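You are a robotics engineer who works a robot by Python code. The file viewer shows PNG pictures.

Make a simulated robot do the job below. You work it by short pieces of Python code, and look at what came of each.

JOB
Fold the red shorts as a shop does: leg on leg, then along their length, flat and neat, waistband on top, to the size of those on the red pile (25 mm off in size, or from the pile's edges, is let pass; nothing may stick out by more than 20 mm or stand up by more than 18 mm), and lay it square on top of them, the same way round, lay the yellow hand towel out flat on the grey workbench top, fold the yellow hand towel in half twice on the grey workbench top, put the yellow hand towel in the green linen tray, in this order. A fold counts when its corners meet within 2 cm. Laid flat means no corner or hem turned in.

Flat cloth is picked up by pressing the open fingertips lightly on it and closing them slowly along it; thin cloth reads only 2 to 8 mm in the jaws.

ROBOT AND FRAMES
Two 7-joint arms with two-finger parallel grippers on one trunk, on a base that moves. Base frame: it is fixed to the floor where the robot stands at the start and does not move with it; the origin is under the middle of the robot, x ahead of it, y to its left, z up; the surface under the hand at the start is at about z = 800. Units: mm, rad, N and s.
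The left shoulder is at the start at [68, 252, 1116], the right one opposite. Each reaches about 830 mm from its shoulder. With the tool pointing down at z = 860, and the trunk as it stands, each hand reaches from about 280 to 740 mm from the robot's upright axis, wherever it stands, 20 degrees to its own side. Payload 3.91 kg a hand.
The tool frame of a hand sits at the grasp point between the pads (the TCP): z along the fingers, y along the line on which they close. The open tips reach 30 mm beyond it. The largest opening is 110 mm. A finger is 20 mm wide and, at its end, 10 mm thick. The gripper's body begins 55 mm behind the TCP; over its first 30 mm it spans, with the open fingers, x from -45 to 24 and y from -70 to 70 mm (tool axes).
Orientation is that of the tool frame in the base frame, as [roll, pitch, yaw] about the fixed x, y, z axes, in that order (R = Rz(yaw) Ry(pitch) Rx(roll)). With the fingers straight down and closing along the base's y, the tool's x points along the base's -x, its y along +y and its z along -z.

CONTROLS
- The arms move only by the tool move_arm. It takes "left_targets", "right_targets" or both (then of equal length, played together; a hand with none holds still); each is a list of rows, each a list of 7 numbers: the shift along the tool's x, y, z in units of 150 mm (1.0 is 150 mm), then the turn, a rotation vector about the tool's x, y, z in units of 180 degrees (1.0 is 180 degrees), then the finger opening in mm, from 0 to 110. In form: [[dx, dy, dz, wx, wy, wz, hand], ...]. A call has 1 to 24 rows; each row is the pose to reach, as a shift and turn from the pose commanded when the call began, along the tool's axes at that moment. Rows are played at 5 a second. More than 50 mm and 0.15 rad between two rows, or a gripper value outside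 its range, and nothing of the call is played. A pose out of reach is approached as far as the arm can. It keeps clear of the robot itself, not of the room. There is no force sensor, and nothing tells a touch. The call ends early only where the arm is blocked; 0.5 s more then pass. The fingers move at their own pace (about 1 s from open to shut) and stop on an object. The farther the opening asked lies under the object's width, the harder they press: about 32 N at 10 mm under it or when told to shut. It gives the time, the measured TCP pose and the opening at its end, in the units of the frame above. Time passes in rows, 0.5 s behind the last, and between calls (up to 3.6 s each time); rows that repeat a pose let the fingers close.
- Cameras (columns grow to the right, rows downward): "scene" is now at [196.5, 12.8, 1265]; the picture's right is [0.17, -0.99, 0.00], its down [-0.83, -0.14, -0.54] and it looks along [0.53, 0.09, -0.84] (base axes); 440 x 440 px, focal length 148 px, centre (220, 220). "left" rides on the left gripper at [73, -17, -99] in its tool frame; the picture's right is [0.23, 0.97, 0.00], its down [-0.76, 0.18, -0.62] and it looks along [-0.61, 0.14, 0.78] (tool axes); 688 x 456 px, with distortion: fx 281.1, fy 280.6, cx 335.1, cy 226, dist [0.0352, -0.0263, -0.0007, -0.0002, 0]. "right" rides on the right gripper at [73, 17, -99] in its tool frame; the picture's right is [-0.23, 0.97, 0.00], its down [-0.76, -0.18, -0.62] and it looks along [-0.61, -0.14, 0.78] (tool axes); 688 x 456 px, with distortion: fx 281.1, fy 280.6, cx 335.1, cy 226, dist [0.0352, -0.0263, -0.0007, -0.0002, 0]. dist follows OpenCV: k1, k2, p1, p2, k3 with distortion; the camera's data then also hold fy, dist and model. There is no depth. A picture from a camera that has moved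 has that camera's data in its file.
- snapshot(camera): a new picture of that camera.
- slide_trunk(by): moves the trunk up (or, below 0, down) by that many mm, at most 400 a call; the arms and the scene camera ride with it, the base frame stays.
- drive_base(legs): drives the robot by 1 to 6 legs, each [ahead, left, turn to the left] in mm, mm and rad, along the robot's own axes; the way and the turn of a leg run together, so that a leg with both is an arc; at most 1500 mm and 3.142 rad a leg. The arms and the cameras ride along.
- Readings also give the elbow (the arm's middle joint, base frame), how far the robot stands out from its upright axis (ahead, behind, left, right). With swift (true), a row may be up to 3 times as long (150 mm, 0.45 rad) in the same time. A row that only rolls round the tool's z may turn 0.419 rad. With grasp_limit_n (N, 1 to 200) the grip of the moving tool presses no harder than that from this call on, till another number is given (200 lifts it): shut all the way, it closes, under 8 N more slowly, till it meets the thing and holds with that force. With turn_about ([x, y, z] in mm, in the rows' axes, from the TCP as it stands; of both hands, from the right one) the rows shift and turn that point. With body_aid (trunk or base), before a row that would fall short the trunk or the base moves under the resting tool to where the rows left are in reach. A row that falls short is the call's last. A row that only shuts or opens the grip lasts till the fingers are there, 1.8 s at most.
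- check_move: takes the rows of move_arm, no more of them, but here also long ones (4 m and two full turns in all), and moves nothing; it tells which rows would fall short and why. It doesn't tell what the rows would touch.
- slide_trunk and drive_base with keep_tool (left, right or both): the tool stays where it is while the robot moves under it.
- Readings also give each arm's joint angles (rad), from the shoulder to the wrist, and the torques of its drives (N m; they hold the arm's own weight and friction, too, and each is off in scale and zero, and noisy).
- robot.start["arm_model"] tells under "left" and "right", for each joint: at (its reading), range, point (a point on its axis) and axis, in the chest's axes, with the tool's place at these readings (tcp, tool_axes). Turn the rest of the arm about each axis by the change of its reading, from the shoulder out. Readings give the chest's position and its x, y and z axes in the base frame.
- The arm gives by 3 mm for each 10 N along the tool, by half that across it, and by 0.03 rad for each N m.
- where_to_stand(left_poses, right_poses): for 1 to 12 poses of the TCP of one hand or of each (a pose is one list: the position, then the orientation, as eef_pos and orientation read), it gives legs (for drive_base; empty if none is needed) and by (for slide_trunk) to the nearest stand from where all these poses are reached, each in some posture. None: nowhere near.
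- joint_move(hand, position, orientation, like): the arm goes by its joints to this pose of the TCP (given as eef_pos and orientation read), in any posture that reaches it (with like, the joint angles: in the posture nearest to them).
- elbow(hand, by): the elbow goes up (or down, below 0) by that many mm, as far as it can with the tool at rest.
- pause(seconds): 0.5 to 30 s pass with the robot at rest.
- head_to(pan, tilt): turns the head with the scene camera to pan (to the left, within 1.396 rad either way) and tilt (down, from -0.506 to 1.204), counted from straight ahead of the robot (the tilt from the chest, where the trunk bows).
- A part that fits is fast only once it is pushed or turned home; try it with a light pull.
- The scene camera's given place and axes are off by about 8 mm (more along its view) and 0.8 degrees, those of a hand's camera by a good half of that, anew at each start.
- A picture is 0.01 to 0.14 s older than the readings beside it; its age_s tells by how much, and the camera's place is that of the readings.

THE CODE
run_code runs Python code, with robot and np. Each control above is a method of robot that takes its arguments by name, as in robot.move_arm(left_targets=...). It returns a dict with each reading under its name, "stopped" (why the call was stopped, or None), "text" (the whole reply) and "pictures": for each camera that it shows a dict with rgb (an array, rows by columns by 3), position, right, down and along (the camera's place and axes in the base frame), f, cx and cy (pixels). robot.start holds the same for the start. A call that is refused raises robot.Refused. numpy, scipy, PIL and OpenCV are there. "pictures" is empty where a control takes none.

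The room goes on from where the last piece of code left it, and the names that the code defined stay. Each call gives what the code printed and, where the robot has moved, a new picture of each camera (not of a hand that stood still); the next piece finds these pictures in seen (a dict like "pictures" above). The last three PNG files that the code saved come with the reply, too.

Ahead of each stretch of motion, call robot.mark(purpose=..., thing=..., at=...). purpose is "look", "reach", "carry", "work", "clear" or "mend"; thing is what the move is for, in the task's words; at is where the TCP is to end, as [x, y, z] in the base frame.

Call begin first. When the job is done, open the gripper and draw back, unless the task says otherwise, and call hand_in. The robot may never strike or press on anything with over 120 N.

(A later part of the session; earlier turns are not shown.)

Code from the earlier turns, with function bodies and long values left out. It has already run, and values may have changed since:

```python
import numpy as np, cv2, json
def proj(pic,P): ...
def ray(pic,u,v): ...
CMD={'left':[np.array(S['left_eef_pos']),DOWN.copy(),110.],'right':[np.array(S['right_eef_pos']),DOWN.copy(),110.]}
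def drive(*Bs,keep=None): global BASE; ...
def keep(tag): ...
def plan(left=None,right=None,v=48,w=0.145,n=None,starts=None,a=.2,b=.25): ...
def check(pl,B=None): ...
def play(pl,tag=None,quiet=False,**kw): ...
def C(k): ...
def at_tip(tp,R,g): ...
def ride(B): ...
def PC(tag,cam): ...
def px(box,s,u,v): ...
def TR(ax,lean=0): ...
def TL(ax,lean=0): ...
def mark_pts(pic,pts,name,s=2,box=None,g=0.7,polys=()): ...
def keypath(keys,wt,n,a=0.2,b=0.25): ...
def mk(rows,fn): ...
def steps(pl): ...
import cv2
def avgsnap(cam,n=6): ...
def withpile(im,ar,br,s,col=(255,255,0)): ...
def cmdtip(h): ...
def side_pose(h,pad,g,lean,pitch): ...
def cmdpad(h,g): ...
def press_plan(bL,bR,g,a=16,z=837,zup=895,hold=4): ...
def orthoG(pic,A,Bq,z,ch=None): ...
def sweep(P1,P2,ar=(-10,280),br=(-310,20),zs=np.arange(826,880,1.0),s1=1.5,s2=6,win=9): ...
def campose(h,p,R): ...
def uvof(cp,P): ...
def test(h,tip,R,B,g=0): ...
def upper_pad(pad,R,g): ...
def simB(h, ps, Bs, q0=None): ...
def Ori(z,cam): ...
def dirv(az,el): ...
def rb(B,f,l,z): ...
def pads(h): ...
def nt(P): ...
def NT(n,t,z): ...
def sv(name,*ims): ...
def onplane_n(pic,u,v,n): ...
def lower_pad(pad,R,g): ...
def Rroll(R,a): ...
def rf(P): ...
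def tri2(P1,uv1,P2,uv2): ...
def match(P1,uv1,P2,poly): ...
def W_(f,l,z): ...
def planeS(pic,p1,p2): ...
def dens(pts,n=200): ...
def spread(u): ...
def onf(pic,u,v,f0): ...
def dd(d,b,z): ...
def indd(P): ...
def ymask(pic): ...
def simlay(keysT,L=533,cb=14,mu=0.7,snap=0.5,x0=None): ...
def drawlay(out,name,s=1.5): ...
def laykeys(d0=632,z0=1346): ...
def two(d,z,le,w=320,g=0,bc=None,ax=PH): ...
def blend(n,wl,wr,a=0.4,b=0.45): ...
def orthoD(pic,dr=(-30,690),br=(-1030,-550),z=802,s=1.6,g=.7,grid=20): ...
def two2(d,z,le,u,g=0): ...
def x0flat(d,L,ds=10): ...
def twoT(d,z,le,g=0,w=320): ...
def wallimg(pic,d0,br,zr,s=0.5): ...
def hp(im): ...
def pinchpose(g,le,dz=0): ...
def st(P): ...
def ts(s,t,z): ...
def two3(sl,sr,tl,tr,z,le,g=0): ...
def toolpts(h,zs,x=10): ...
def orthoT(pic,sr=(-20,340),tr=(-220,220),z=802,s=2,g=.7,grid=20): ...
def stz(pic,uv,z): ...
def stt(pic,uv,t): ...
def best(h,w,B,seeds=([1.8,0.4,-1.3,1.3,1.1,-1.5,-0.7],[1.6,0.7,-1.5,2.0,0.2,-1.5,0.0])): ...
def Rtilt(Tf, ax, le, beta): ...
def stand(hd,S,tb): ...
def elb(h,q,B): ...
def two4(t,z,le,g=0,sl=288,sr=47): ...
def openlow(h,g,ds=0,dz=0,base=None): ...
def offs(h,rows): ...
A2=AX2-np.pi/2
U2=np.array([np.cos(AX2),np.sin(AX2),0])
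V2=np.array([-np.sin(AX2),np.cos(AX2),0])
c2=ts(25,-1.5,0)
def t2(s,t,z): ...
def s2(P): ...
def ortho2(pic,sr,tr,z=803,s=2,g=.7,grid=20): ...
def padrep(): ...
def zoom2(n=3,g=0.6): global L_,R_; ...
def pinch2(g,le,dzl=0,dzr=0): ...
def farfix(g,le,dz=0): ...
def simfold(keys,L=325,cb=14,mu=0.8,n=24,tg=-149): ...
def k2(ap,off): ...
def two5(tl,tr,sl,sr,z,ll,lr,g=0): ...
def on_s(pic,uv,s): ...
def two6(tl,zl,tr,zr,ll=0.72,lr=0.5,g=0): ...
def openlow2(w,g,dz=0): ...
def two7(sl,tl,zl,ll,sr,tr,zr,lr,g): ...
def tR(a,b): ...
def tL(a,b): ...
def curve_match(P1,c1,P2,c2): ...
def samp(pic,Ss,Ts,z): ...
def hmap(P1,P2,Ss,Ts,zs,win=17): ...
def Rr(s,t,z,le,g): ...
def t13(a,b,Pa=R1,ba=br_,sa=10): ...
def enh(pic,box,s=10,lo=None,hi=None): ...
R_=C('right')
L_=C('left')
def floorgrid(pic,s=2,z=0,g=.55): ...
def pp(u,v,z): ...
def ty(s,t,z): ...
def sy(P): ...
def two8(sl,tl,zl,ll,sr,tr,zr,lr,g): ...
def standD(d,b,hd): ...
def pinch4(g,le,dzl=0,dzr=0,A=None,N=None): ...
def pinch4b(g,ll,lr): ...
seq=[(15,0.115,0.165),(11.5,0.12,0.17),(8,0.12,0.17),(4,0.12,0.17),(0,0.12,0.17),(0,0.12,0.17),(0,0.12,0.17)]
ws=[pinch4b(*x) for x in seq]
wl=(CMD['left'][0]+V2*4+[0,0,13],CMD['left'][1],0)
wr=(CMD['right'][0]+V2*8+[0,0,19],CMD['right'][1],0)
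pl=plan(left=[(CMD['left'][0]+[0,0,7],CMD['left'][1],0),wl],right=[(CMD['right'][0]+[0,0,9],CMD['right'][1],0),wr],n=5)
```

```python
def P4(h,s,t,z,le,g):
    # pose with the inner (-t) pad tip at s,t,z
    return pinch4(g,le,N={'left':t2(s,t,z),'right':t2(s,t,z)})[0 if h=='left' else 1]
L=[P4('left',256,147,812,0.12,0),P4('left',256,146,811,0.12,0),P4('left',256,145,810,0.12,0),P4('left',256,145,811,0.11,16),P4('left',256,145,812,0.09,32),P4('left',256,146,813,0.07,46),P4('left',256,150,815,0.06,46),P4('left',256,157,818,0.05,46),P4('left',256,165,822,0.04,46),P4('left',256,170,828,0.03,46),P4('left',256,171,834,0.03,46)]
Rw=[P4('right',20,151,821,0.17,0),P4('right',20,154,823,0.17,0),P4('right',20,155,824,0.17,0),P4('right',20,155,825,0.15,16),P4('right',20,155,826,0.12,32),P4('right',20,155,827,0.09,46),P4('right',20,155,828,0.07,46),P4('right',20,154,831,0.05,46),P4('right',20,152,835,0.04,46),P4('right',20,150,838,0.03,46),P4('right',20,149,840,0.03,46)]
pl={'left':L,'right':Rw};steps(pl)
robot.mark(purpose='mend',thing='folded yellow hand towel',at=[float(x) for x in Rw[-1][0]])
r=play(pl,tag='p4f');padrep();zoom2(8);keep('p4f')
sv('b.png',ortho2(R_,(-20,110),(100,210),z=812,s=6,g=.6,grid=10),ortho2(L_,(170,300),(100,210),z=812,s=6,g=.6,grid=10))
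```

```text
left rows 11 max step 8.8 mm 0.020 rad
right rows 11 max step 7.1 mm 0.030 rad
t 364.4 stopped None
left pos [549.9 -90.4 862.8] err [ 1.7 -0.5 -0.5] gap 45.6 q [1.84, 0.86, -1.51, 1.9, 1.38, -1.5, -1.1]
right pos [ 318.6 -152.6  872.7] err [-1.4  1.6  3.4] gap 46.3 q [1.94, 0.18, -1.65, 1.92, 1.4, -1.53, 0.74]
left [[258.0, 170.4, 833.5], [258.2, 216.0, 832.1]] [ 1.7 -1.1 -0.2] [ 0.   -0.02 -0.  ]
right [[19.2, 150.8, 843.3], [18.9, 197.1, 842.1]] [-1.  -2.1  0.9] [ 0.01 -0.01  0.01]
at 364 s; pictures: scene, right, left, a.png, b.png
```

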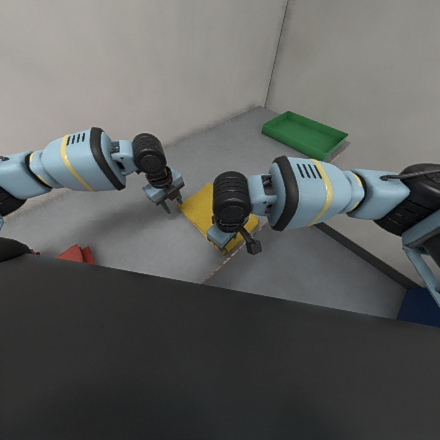

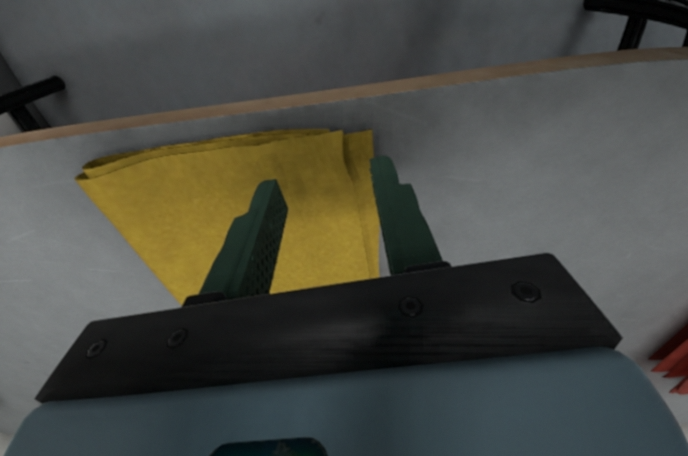

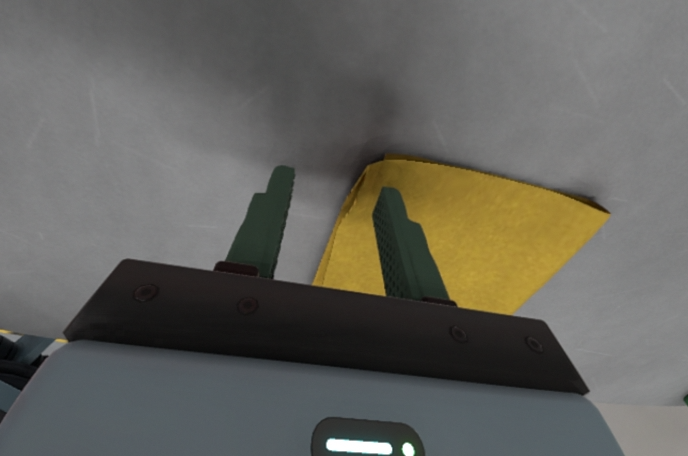

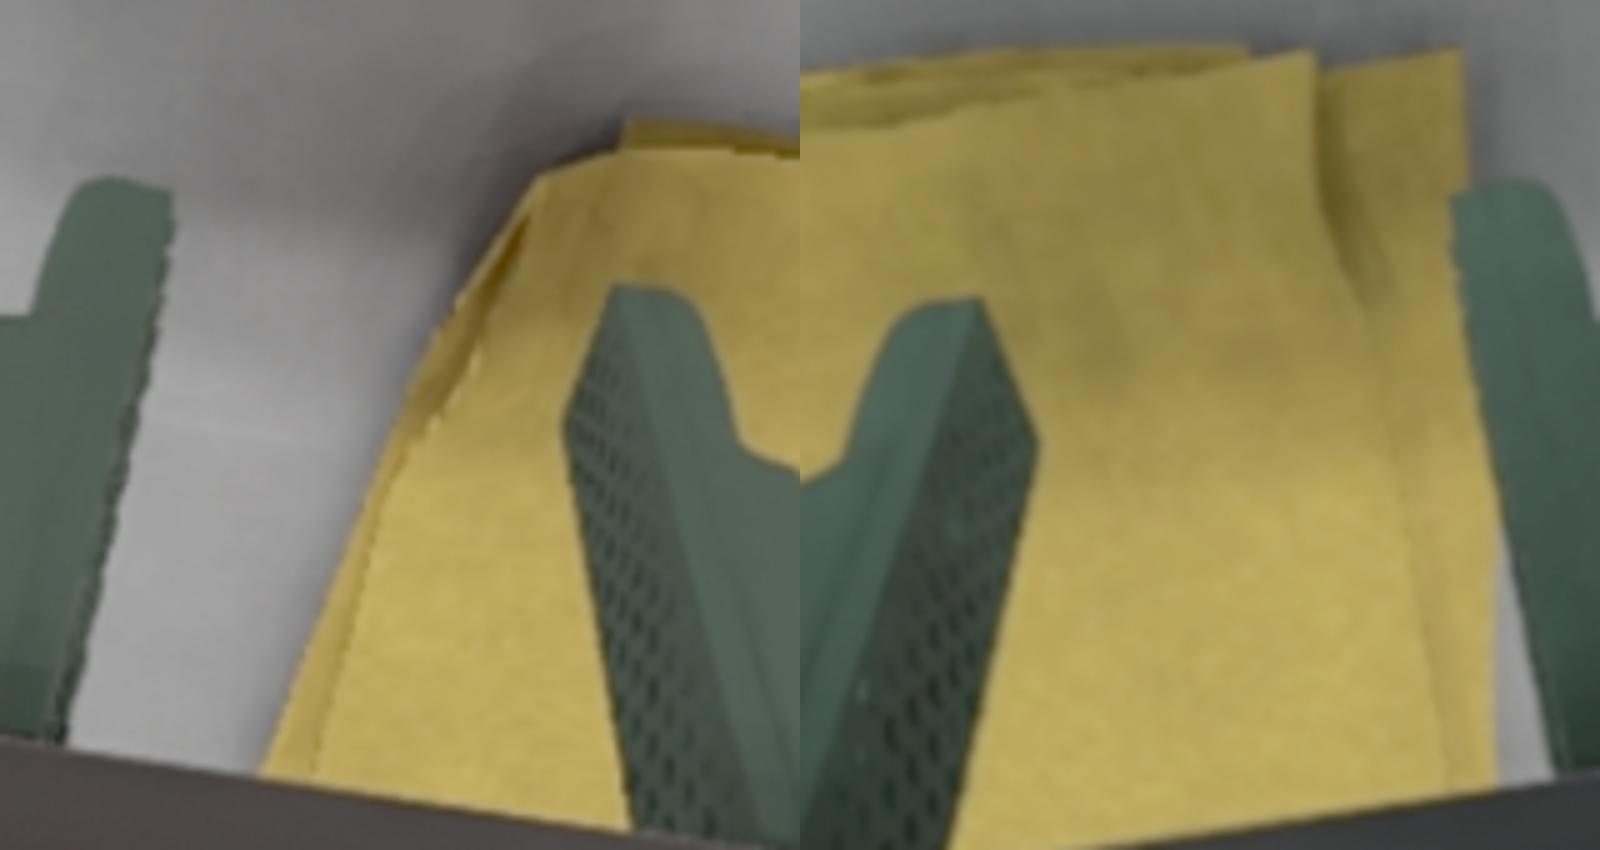

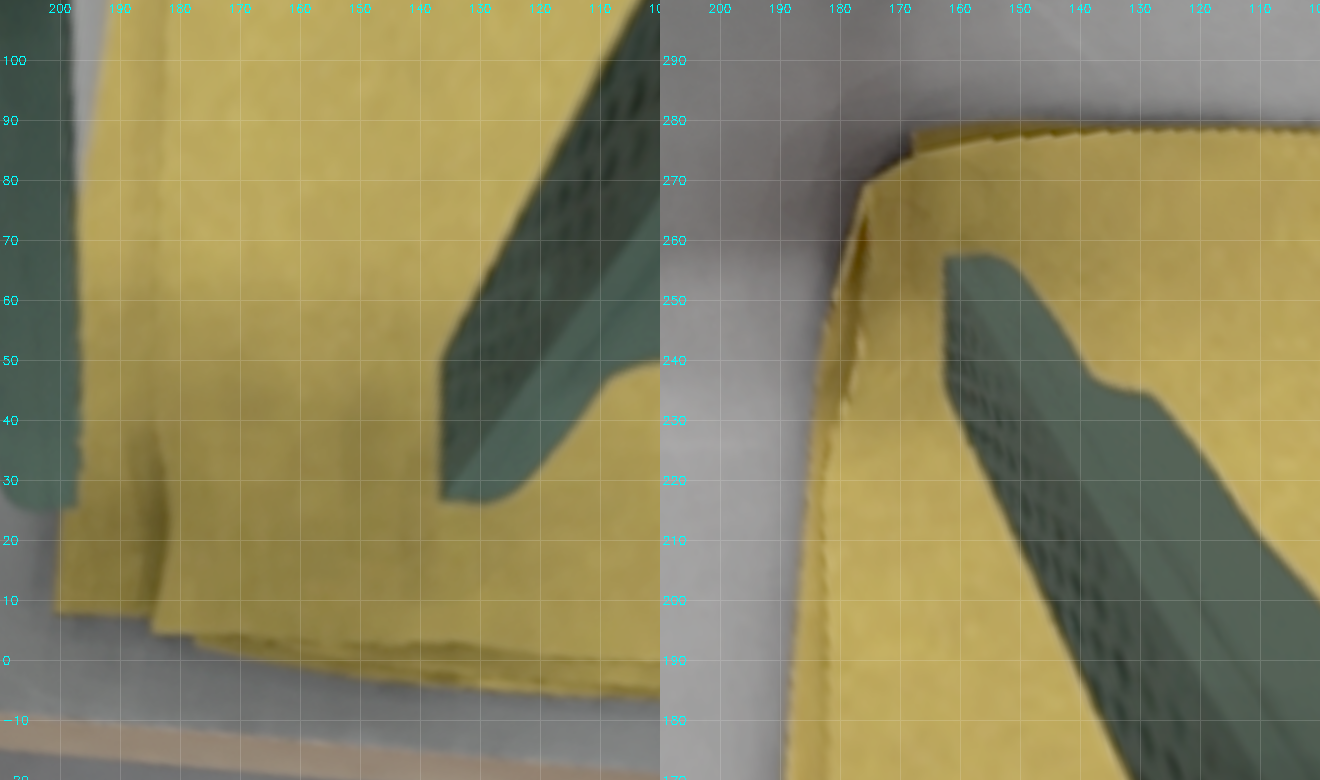

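```python
sv('a.png',np.vstack([ortho2(PC(t,'right'),(-25,45),(-25,215),z=810,s=5,g=.6,grid=10) for t in('hov4','p4f')]))
ims=[]
for t in('hov4','p4e','p4f'):
    P=PC(t,'right');u,v=proj(P,t2(3,15,812)).astype(int);bx=(u-35,v-30,u+45,v+25);print(t,bx,s2(P['position']))
    ims.append(enh(P,bx,7))
sv('b.png',*ims)
sv('c.png',enh(PC('p4f','right'),(300,110,390,180),12))
```

```text
hov4 (np.int64(74), np.int64(137), np.int64(154), np.int64(192)) [-51.2 188.5 985.2]
p4e (np.int64(82), np.int64(145), np.int64(162), np.int64(200)) [-52.  193.  945.1]
p4f (np.int64(51), np.int64(151), np.int64(131), np.int64(206)) [-52.4 197.3 970.3]
at 364 s; pictures: a.png, b.png, c.png
```

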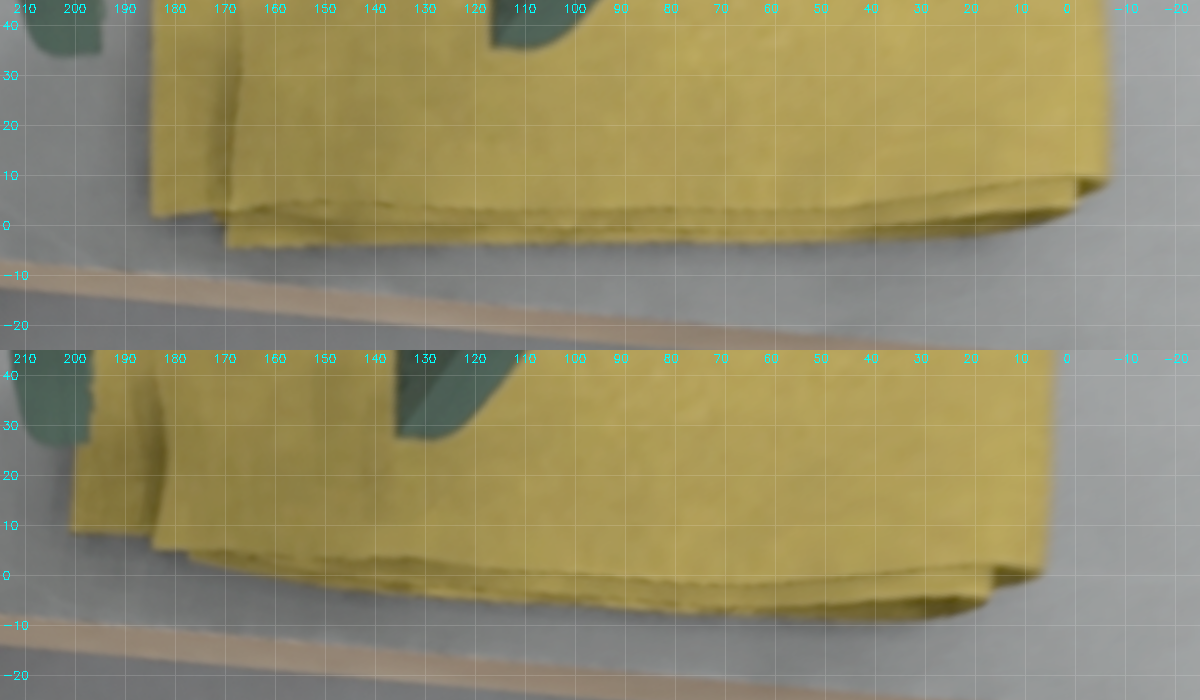

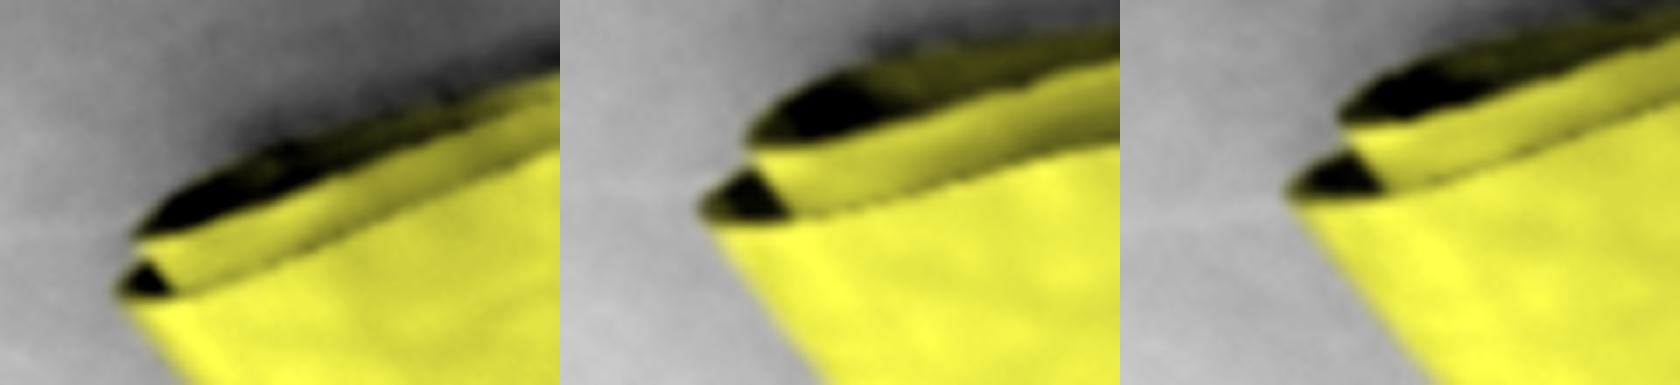

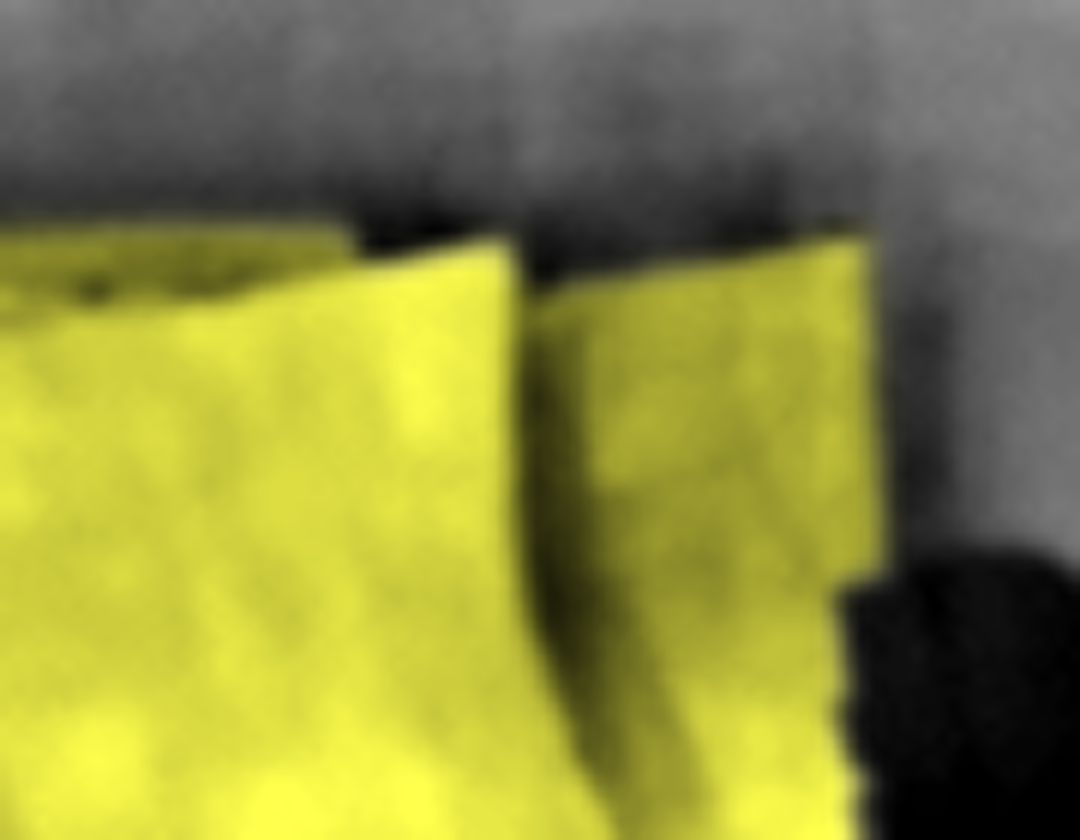

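```python
wl,wr=two7(256,180,858,0.0,18,178,858,0.0,46)
robot.mark(purpose='reach',thing='folded yellow hand towel, by its spine',at=[float(x) for x in t2(15,25,888)])
pl=blend(4,wl,wr);steps(pl)
r=play(pl,quiet=True)
B=standD(-222,-492,-54.0)
rd=ride(B);print({h:s2(rd[h][0]) for h in rd})
r=drive(B);padrep()
for c in('right','left','scene'): seen[c]=avgsnap(c,6)
keep('sp0');R_=C('right');L_=C('left')
sv('a.png',np.vstack([ortho2(L_,(215,300),(-30,215),z=812,s=5,g=.6,grid=10),ortho2(R_,(-25,60),(-30,215),z=812,s=5,g=.6,grid=10)]))
```

```text
left rows 4 max step 10.1 mm 0.010 rad
right rows 4 max step 6.8 mm 0.010 rad
{'left': array([232.8,  20.5, 888. ]), 'right': array([ -5.1,  25.4, 888. ])}
t 367.6 stopped None
left pos [ 551.  -267.   888.3] err [-1.  -0.3  0.3] gap 45.6 q [1.88, 0.8, -1.49, 1.84, 1.43, -1.57, -1.11]
right pos [ 317.5 -306.1  889.7] err [ 0.7 -2.6  1.7] gap 46.3 q [1.96, 0.19, -1.62, 1.93, 1.46, -1.54, 0.74]
left [[226.5, -2.6, 858.3], [228.2, 42.9, 858.3]] [0.6 0.5 0.7] [ 0.   -0.02 -0.  ]
right [[-9.1, 47.1, 859.7], [-10.5, 0.8, 859.7]] [-1.  -1.9 -0.1] [ 0.   -0.    0.01]
at 368 s; pictures: scene, right, left, a.png
```

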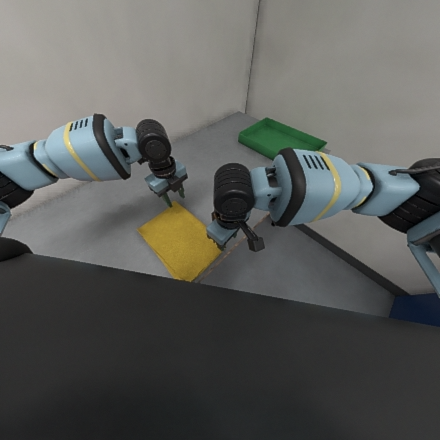

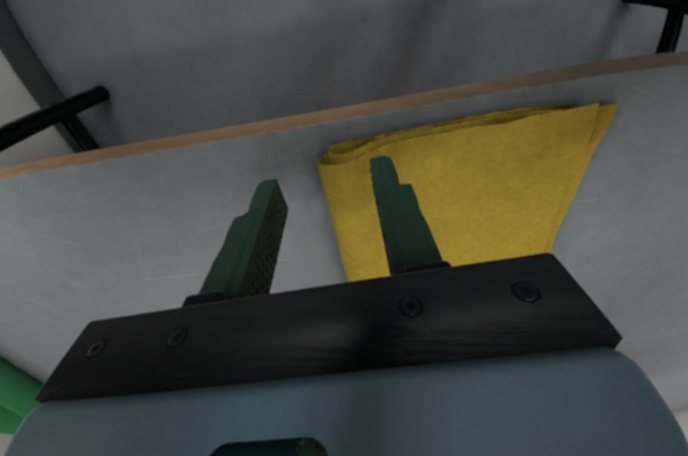

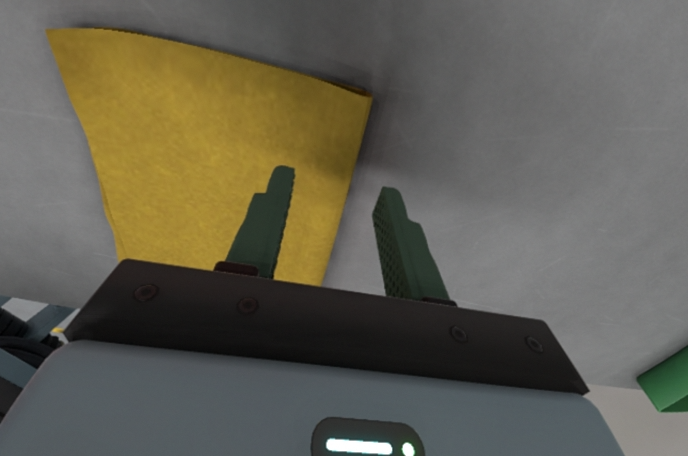

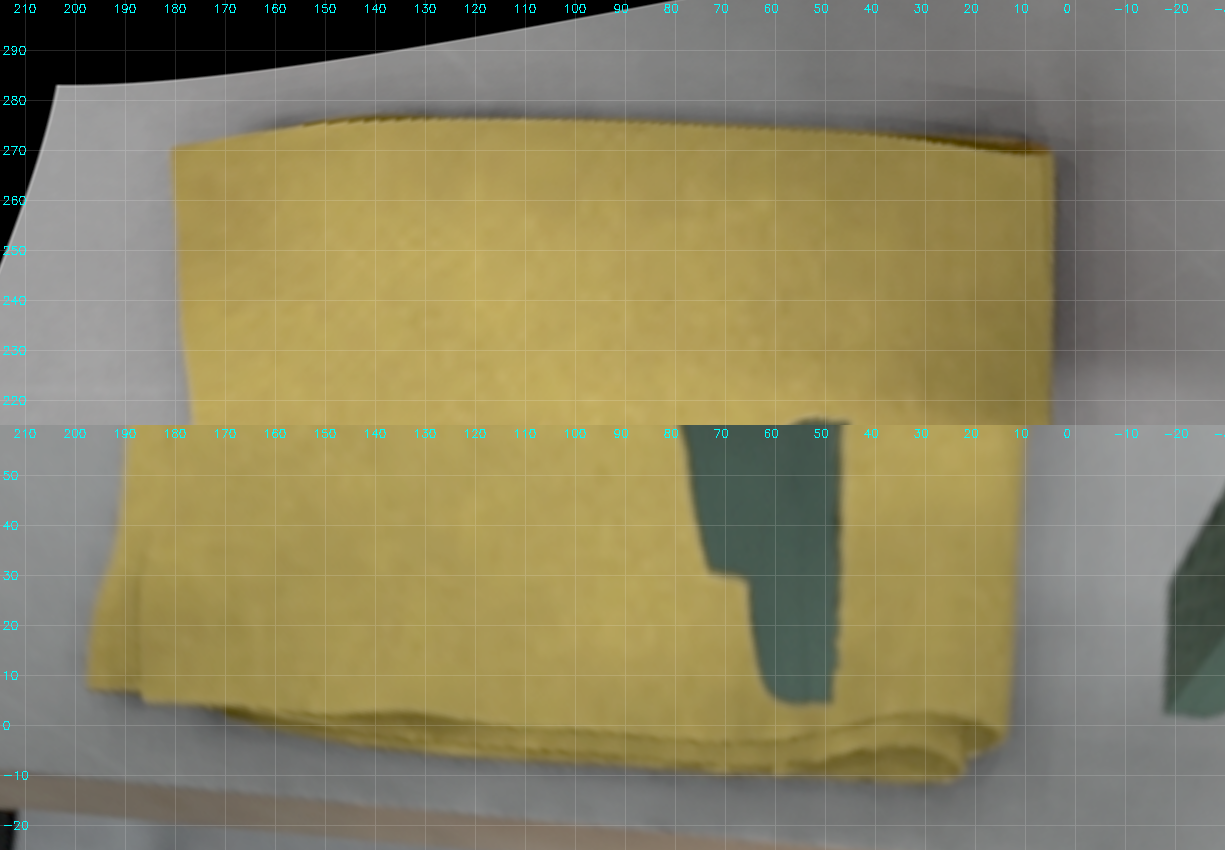

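```python
P1=PC('p4f','right');P2=PC('sp0','right')
bA=(305,120,385,160);bB=(560,90,640,130);bC=(65,150,145,190);bD=(305,125,385,175)
sv('a.png',np.vstack([enh(P1,bA,12),enh(P2,bB,12)]))
sv('b.png',np.vstack([enh(P1,bC,12),enh(P2,bD,12)]))
P3=PC('p4f','left');P4_=PC('sp0','left')
bE=(545,185,625,225);bF=(310,75,390,115)
sv('c.png',np.vstack([enh(P3,bE,12),enh(P4_,bF,12)]))
```

```text
at 368 s; pictures: a.png, b.png, c.png
```

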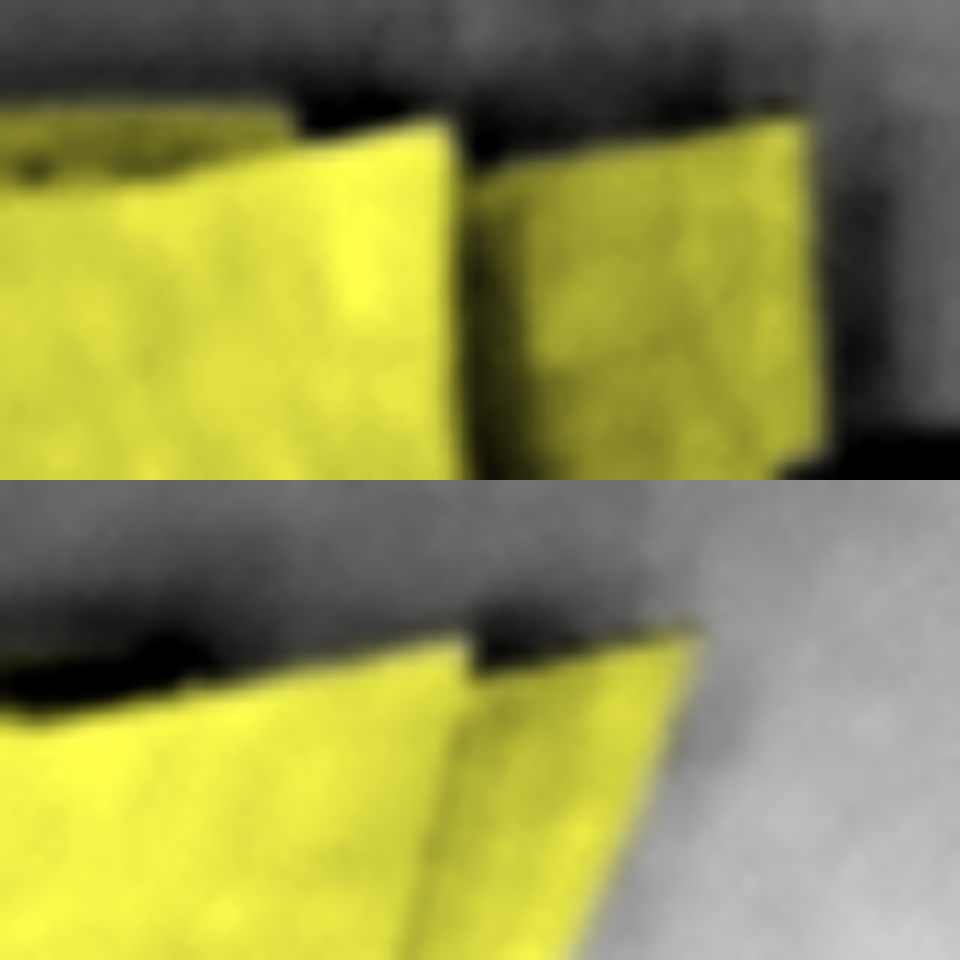

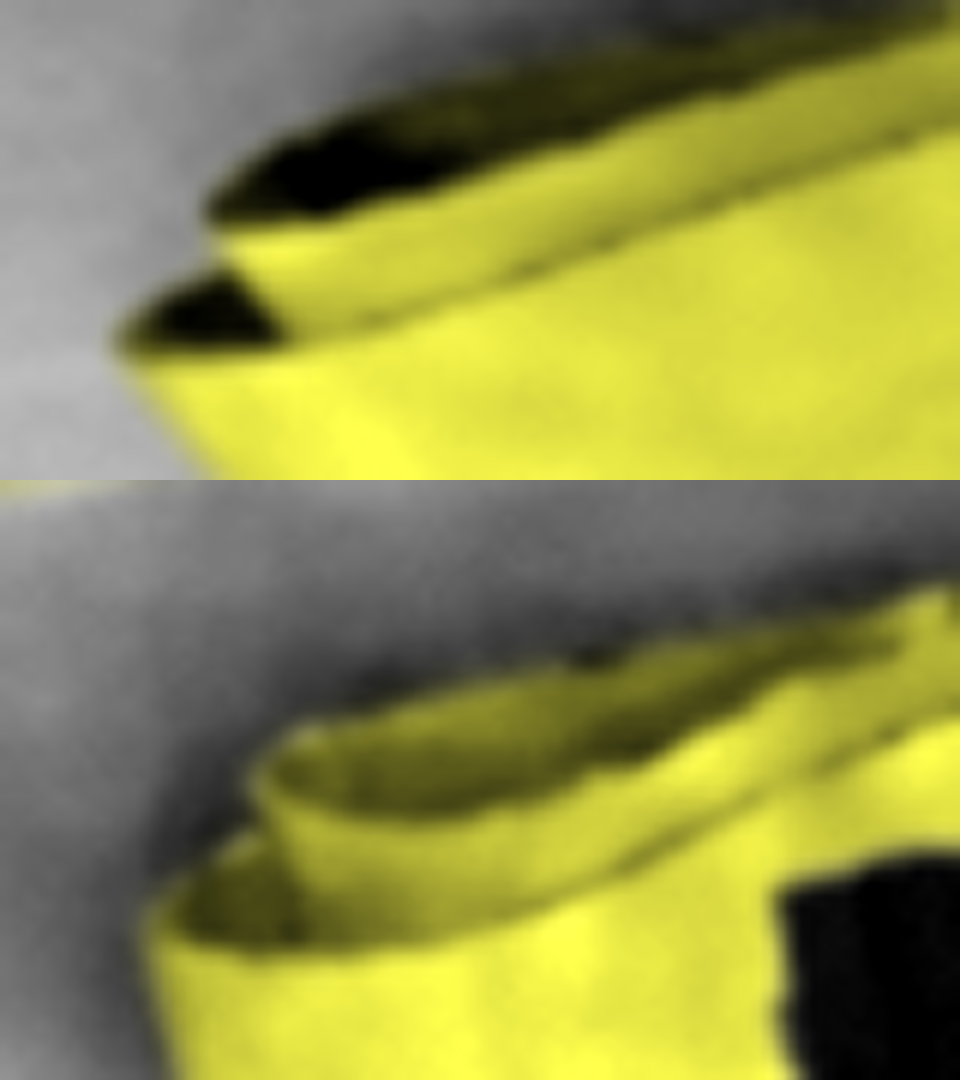

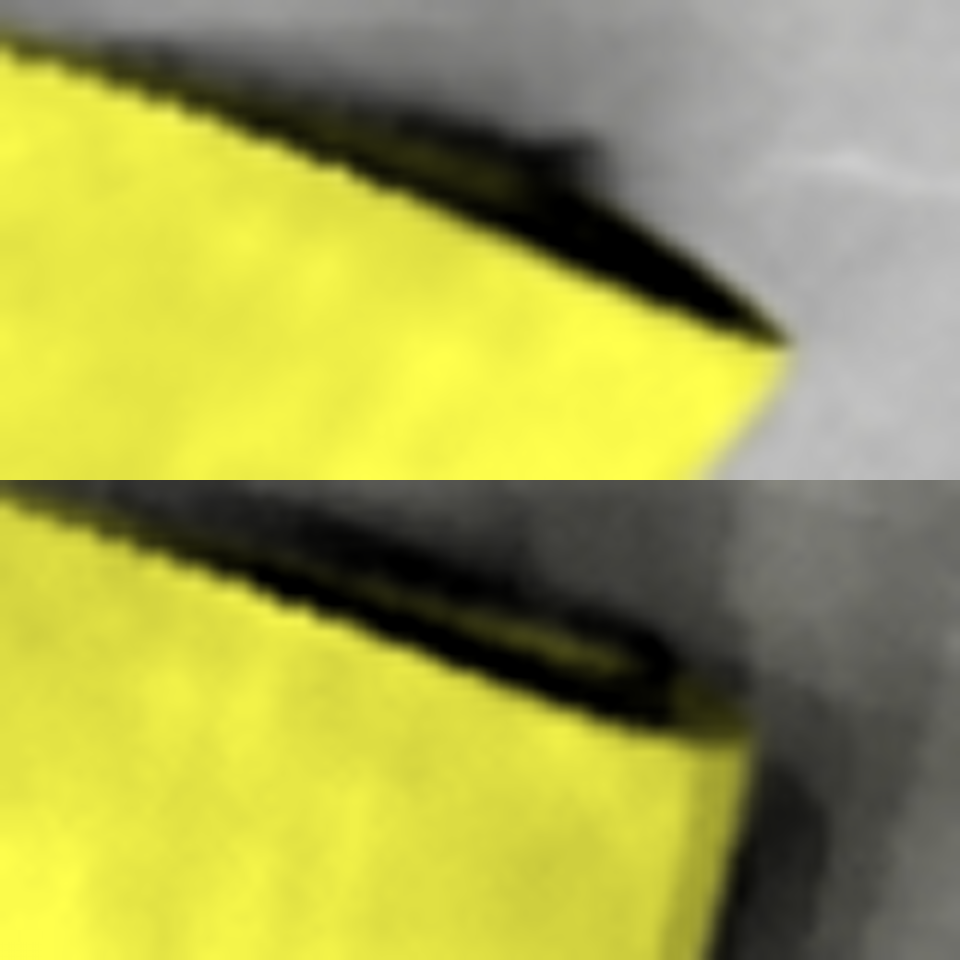

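```python
for k,(Pa,ba,a,Pb,bb,b) in {'B':(P1,bA,(452,118),P2,bB,(472,152)),'C':(P1,bA,(810,115),P2,bB,(703,148)),'outer':(P1,bC,(112,345),P2,bD,(148,440)),'inner':(P1,bC,(205,215),P2,bD,(250,305)),'farspine':(P3,bE,(795,345),P4_,bF,(745,258))}.items():
    P,e=tri2(Pa,px(ba,12,*a),Pb,px(bb,12,*b));print(k,s2(P),round(e,1))
def onz(P,uv,z):
    o=np.array(P['position']);d=ray(P,*uv);return o+d*(z-o[2])/d[2]
for z in(804,807): print('D',s2(onz(P1,px(bA,12,295,108),z)))
# loop profile on the planes s=const
def ons(P,uv,s):
    o=np.array(P['position']);d=ray(P,*uv);return o+d*(s-(o-c2)@U2)/(d@U2)
for s in(-3,-5): print('outer top',[s2(ons(P2,px(bD,12,u,v-480),s))[1:].tolist() for u,v in((148,920),(200,950),(300,958),(450,940),(600,880),(750,805),(950,720))])
for s in(-10,): print('inner',[s2(ons(P2,px(bD,12,u,v-480),s))[1:].tolist() for u,v in((700,625),(500,670),(310,725),(250,785),(400,825),(600,775),(800,680))])
```

```text
B [  3.8 185.1 813.7] 0.3
C [  9.4 201.5 807.9] 0.4
outer [ -3.5  14.8 816.4] 2.5
inner [ -8.   21.8 813. ] 2.8
farspine [270.    5.5 814.8] 0.8
D [  5.3 176.8 804. ]
D [  4.2 177.2 807. ]
outer top [[14.2, 812.1], [17.4, 817.6], [23.2, 821.5], [31.4, 823.8], [39.6, 821.1], [48.1, 816.6], [59.5, 812.4]]
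outer top [[15.0, 816.6], [18.2, 821.9], [23.8, 825.8], [31.8, 828.0], [39.8, 825.3], [48.1, 821.0], [59.1, 816.8]]
inner [[47.5, 808.3], [36.4, 807.3], [25.5, 808.1], [22.2, 814.2], [30.5, 824.0], [41.0, 824.1], [51.8, 818.8]]
at 368 s; pictures: none, as the robot has not moved
```

```python
A4=A2-0.033
def PS(h,P,le,g,A=None):
    # pose with the +t (pinning) pad tip at P
    A=A4 if A is None else A;Fv=np.array([np.cos(A),np.sin(A),0])
    R=(TL if h=='left' else TR)(A,le);y=R[:,1]*np.sign(R[:,1]@Fv)
    return at_tip(np.array(P)+y*max(g,5)/2,R,g)
def twoS(sl,tl,zl,ll,sr,tr,zr,lr,g): return PS('left',t2(sl,tl,zl),ll,g),PS('right',t2(sr,tr,zr),lr,g)
keys=[(228,43,858,0,-9,47,858,0,46),(246,42,842,-0.01,10,46,845,-0.01,48),(252,41,826,-0.02,16,45,828,-0.02,50),(252,40,815,-0.02,16,44,816,-0.02,50)]
rows=list(keypath(keys,[0,0,0,0,1,1,1,0,0],7))
rows+=[(252,38.5,813.5,-0.02,16,41.5,813.5,-0.02,50),(252,36.5,813,-0.02,16,37.5,812.5,-0.02,50),(252,34.5,813,-0.02,16,34,812.5,-0.02,50),(252,34,813,-0.02,16,32.5,812.5,-0.02,50)]
pl=mk(rows,twoS);steps(pl);check(pl)
r=play(pl,tag='sp1');padrep()
for c in('right','left'): seen[c]=avgsnap(c,6)
keep('sp1');R_=C('right');L_=C('left')
sv('a.png',np.vstack([ortho2(L_,(215,300),(-30,215),z=810,s=5,g=.6,grid=10),ortho2(R_,(-25,60),(-30,215),z=809,s=5,g=.6,grid=10)]))
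```

```text
left rows 11 max step 9.8 mm 0.006 rad
right rows 11 max step 9.5 mm 0.006 rad
rows 11 | every row is in reach
t 370.0 stopped None
left pos [ 578.3 -275.3  843.1] err [ 1.3 -1.1  0.6] gap 49.9 q [1.82, 0.77, -1.52, 1.7, 1.37, -1.51, -1.2]
right pos [ 344.5 -320.2  842.7] err [-0.7 -1.9  0.7] gap 50.1 q [1.88, 0.16, -1.66, 1.77, 1.39, -1.47, 0.62]
left [[253.7, 32.6, 813.6], [252.0, -17.2, 812.6]] [ 1.3  1.1 -1.5] [ 0.   -0.02 -0.  ]
right [[15.0, 30.8, 813.2], [13.6, -19.2, 812.2]] [ 0.2 -1.6 -1.3] [ 0.   -0.01  0.01]
at 370 s; pictures: scene, right, left, a.png
```

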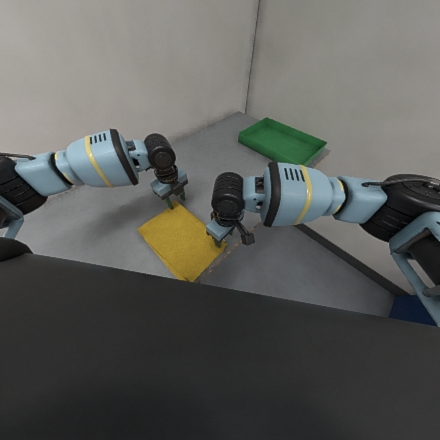

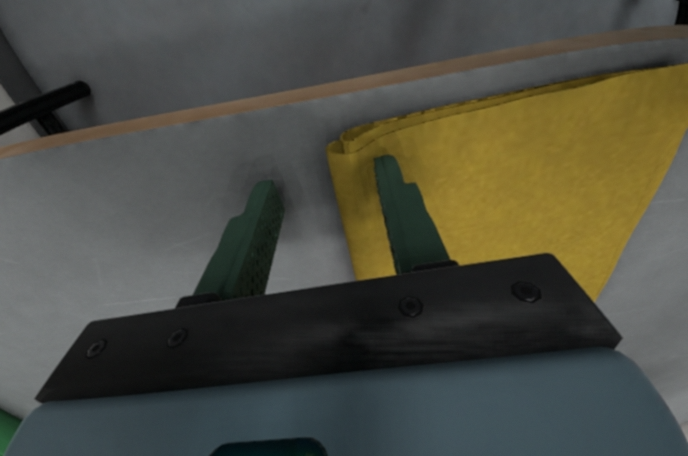

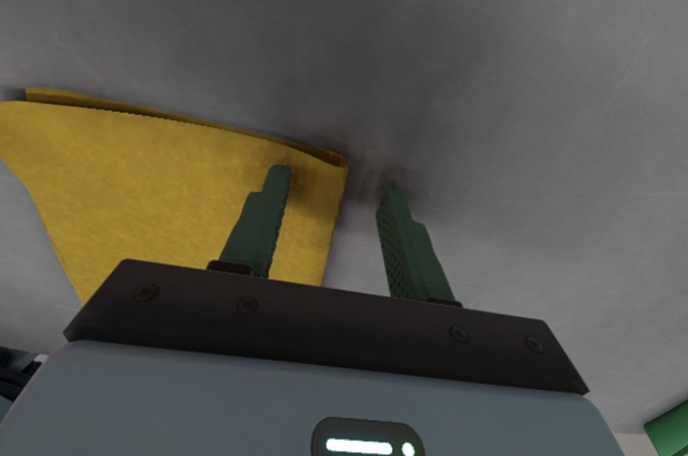

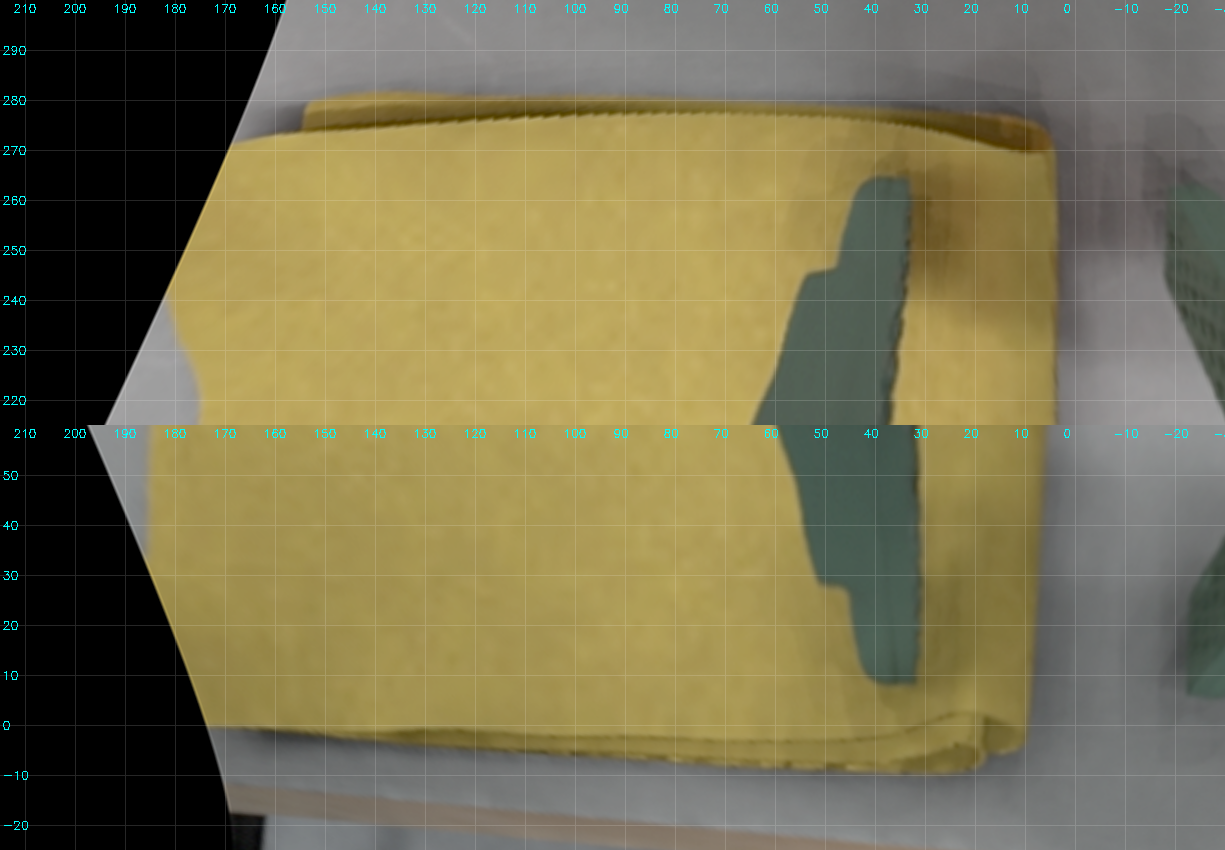

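```python
def orthoraw(pic,sr,tr,z,s=2):
    Ss=np.arange(sr[1],sr[0],-1/s);Ts=np.arange(tr[1],tr[0],-1/s);A,Bm=np.meshgrid(Ss,Ts,indexing='ij')
    P=c2+A[...,None]*U2+Bm[...,None]*V2+[0,0,z];uv=proj(pic,P).astype(np.float32)
    a=cv2.remap(pic['rgb'].astype(np.float32),uv[...,0],uv[...,1],cv2.INTER_CUBIC);a=np.log(a[...,0]+a[...,1]+5)
    return cv2.GaussianBlur(a,(0,0),1.5)-cv2.GaussianBlur(a,(0,0),8)
def shift(Pa,Pb,sr,tr,z,m=16):
    T=orthoraw(Pa,sr,tr,z);I=orthoraw(Pb,(sr[0]-m,sr[1]+m),(tr[0]-m,tr[1]+m),z)
    cc=cv2.matchTemplate(I,T,cv2.TM_CCOEFF_NORMED);i,j=np.unravel_index(cc.argmax(),cc.shape)
    return (m-i/2,m-j/2,round(float(cc.max()),2))
for z in(809,812,815):
    print(z,'right',[shift(PC('sp0','right'),PC('sp1','right'),(20,70),tr,z) for tr in((85,115),(115,150))],'left',[shift(PC('sp0','left'),PC('sp1','left'),(210,255),tr,z) for tr in((75,110),(110,150))])
sv('a.png',enh(PC('sp1','left'),(0,75,90,215),7),enh(PC('sp0','left'),(30,15,130,155),7))
seen['scene']=avgsnap('scene',8);keep('sp1')
sv('b.png',ortho2(PC('sp0','scene'),(-30,300),(-30,230),z=810,s=3,g=.6,grid=20),ortho2(C('scene'),(-30,300),(-30,230),z=810,s=3,g=.6,grid=20))
```

```text
809 right [(np.float64(-2.5), np.float64(-8.0), 0.76), (np.float64(-4.5), np.float64(-8.5), 0.74)] left [(np.float64(2.5), np.float64(-2.0), 0.72), (np.float64(2.0), np.float64(-2.0), 0.82)]
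812 right [(np.float64(-2.5), np.float64(-8.5), 0.78), (np.float64(-4.5), np.float64(-9.0), 0.71)] left [(np.float64(3.5), np.float64(-2.5), 0.73), (np.float64(3.0), np.float64(-3.0), 0.81)]
code309:4: RuntimeWarning: invalid value encountered in log
  a=cv2.remap(pic['rgb'].astype(np.float32),uv[...,0],uv[...,1],cv2.INTER_CUBIC);a=np.log(a[...,0]+a[...,1]+5)
815 right [(np.float64(-3.0), np.float64(-9.0), 0.76), (np.float64(-5.0), np.float64(-9.5), 0.72)] left [(np.float64(4.5), np.float64(-3.0), 0.73), (np.float64(16.0), np.float64(16.0), 0.0)]
at 370 s; pictures: a.png, b.png
```

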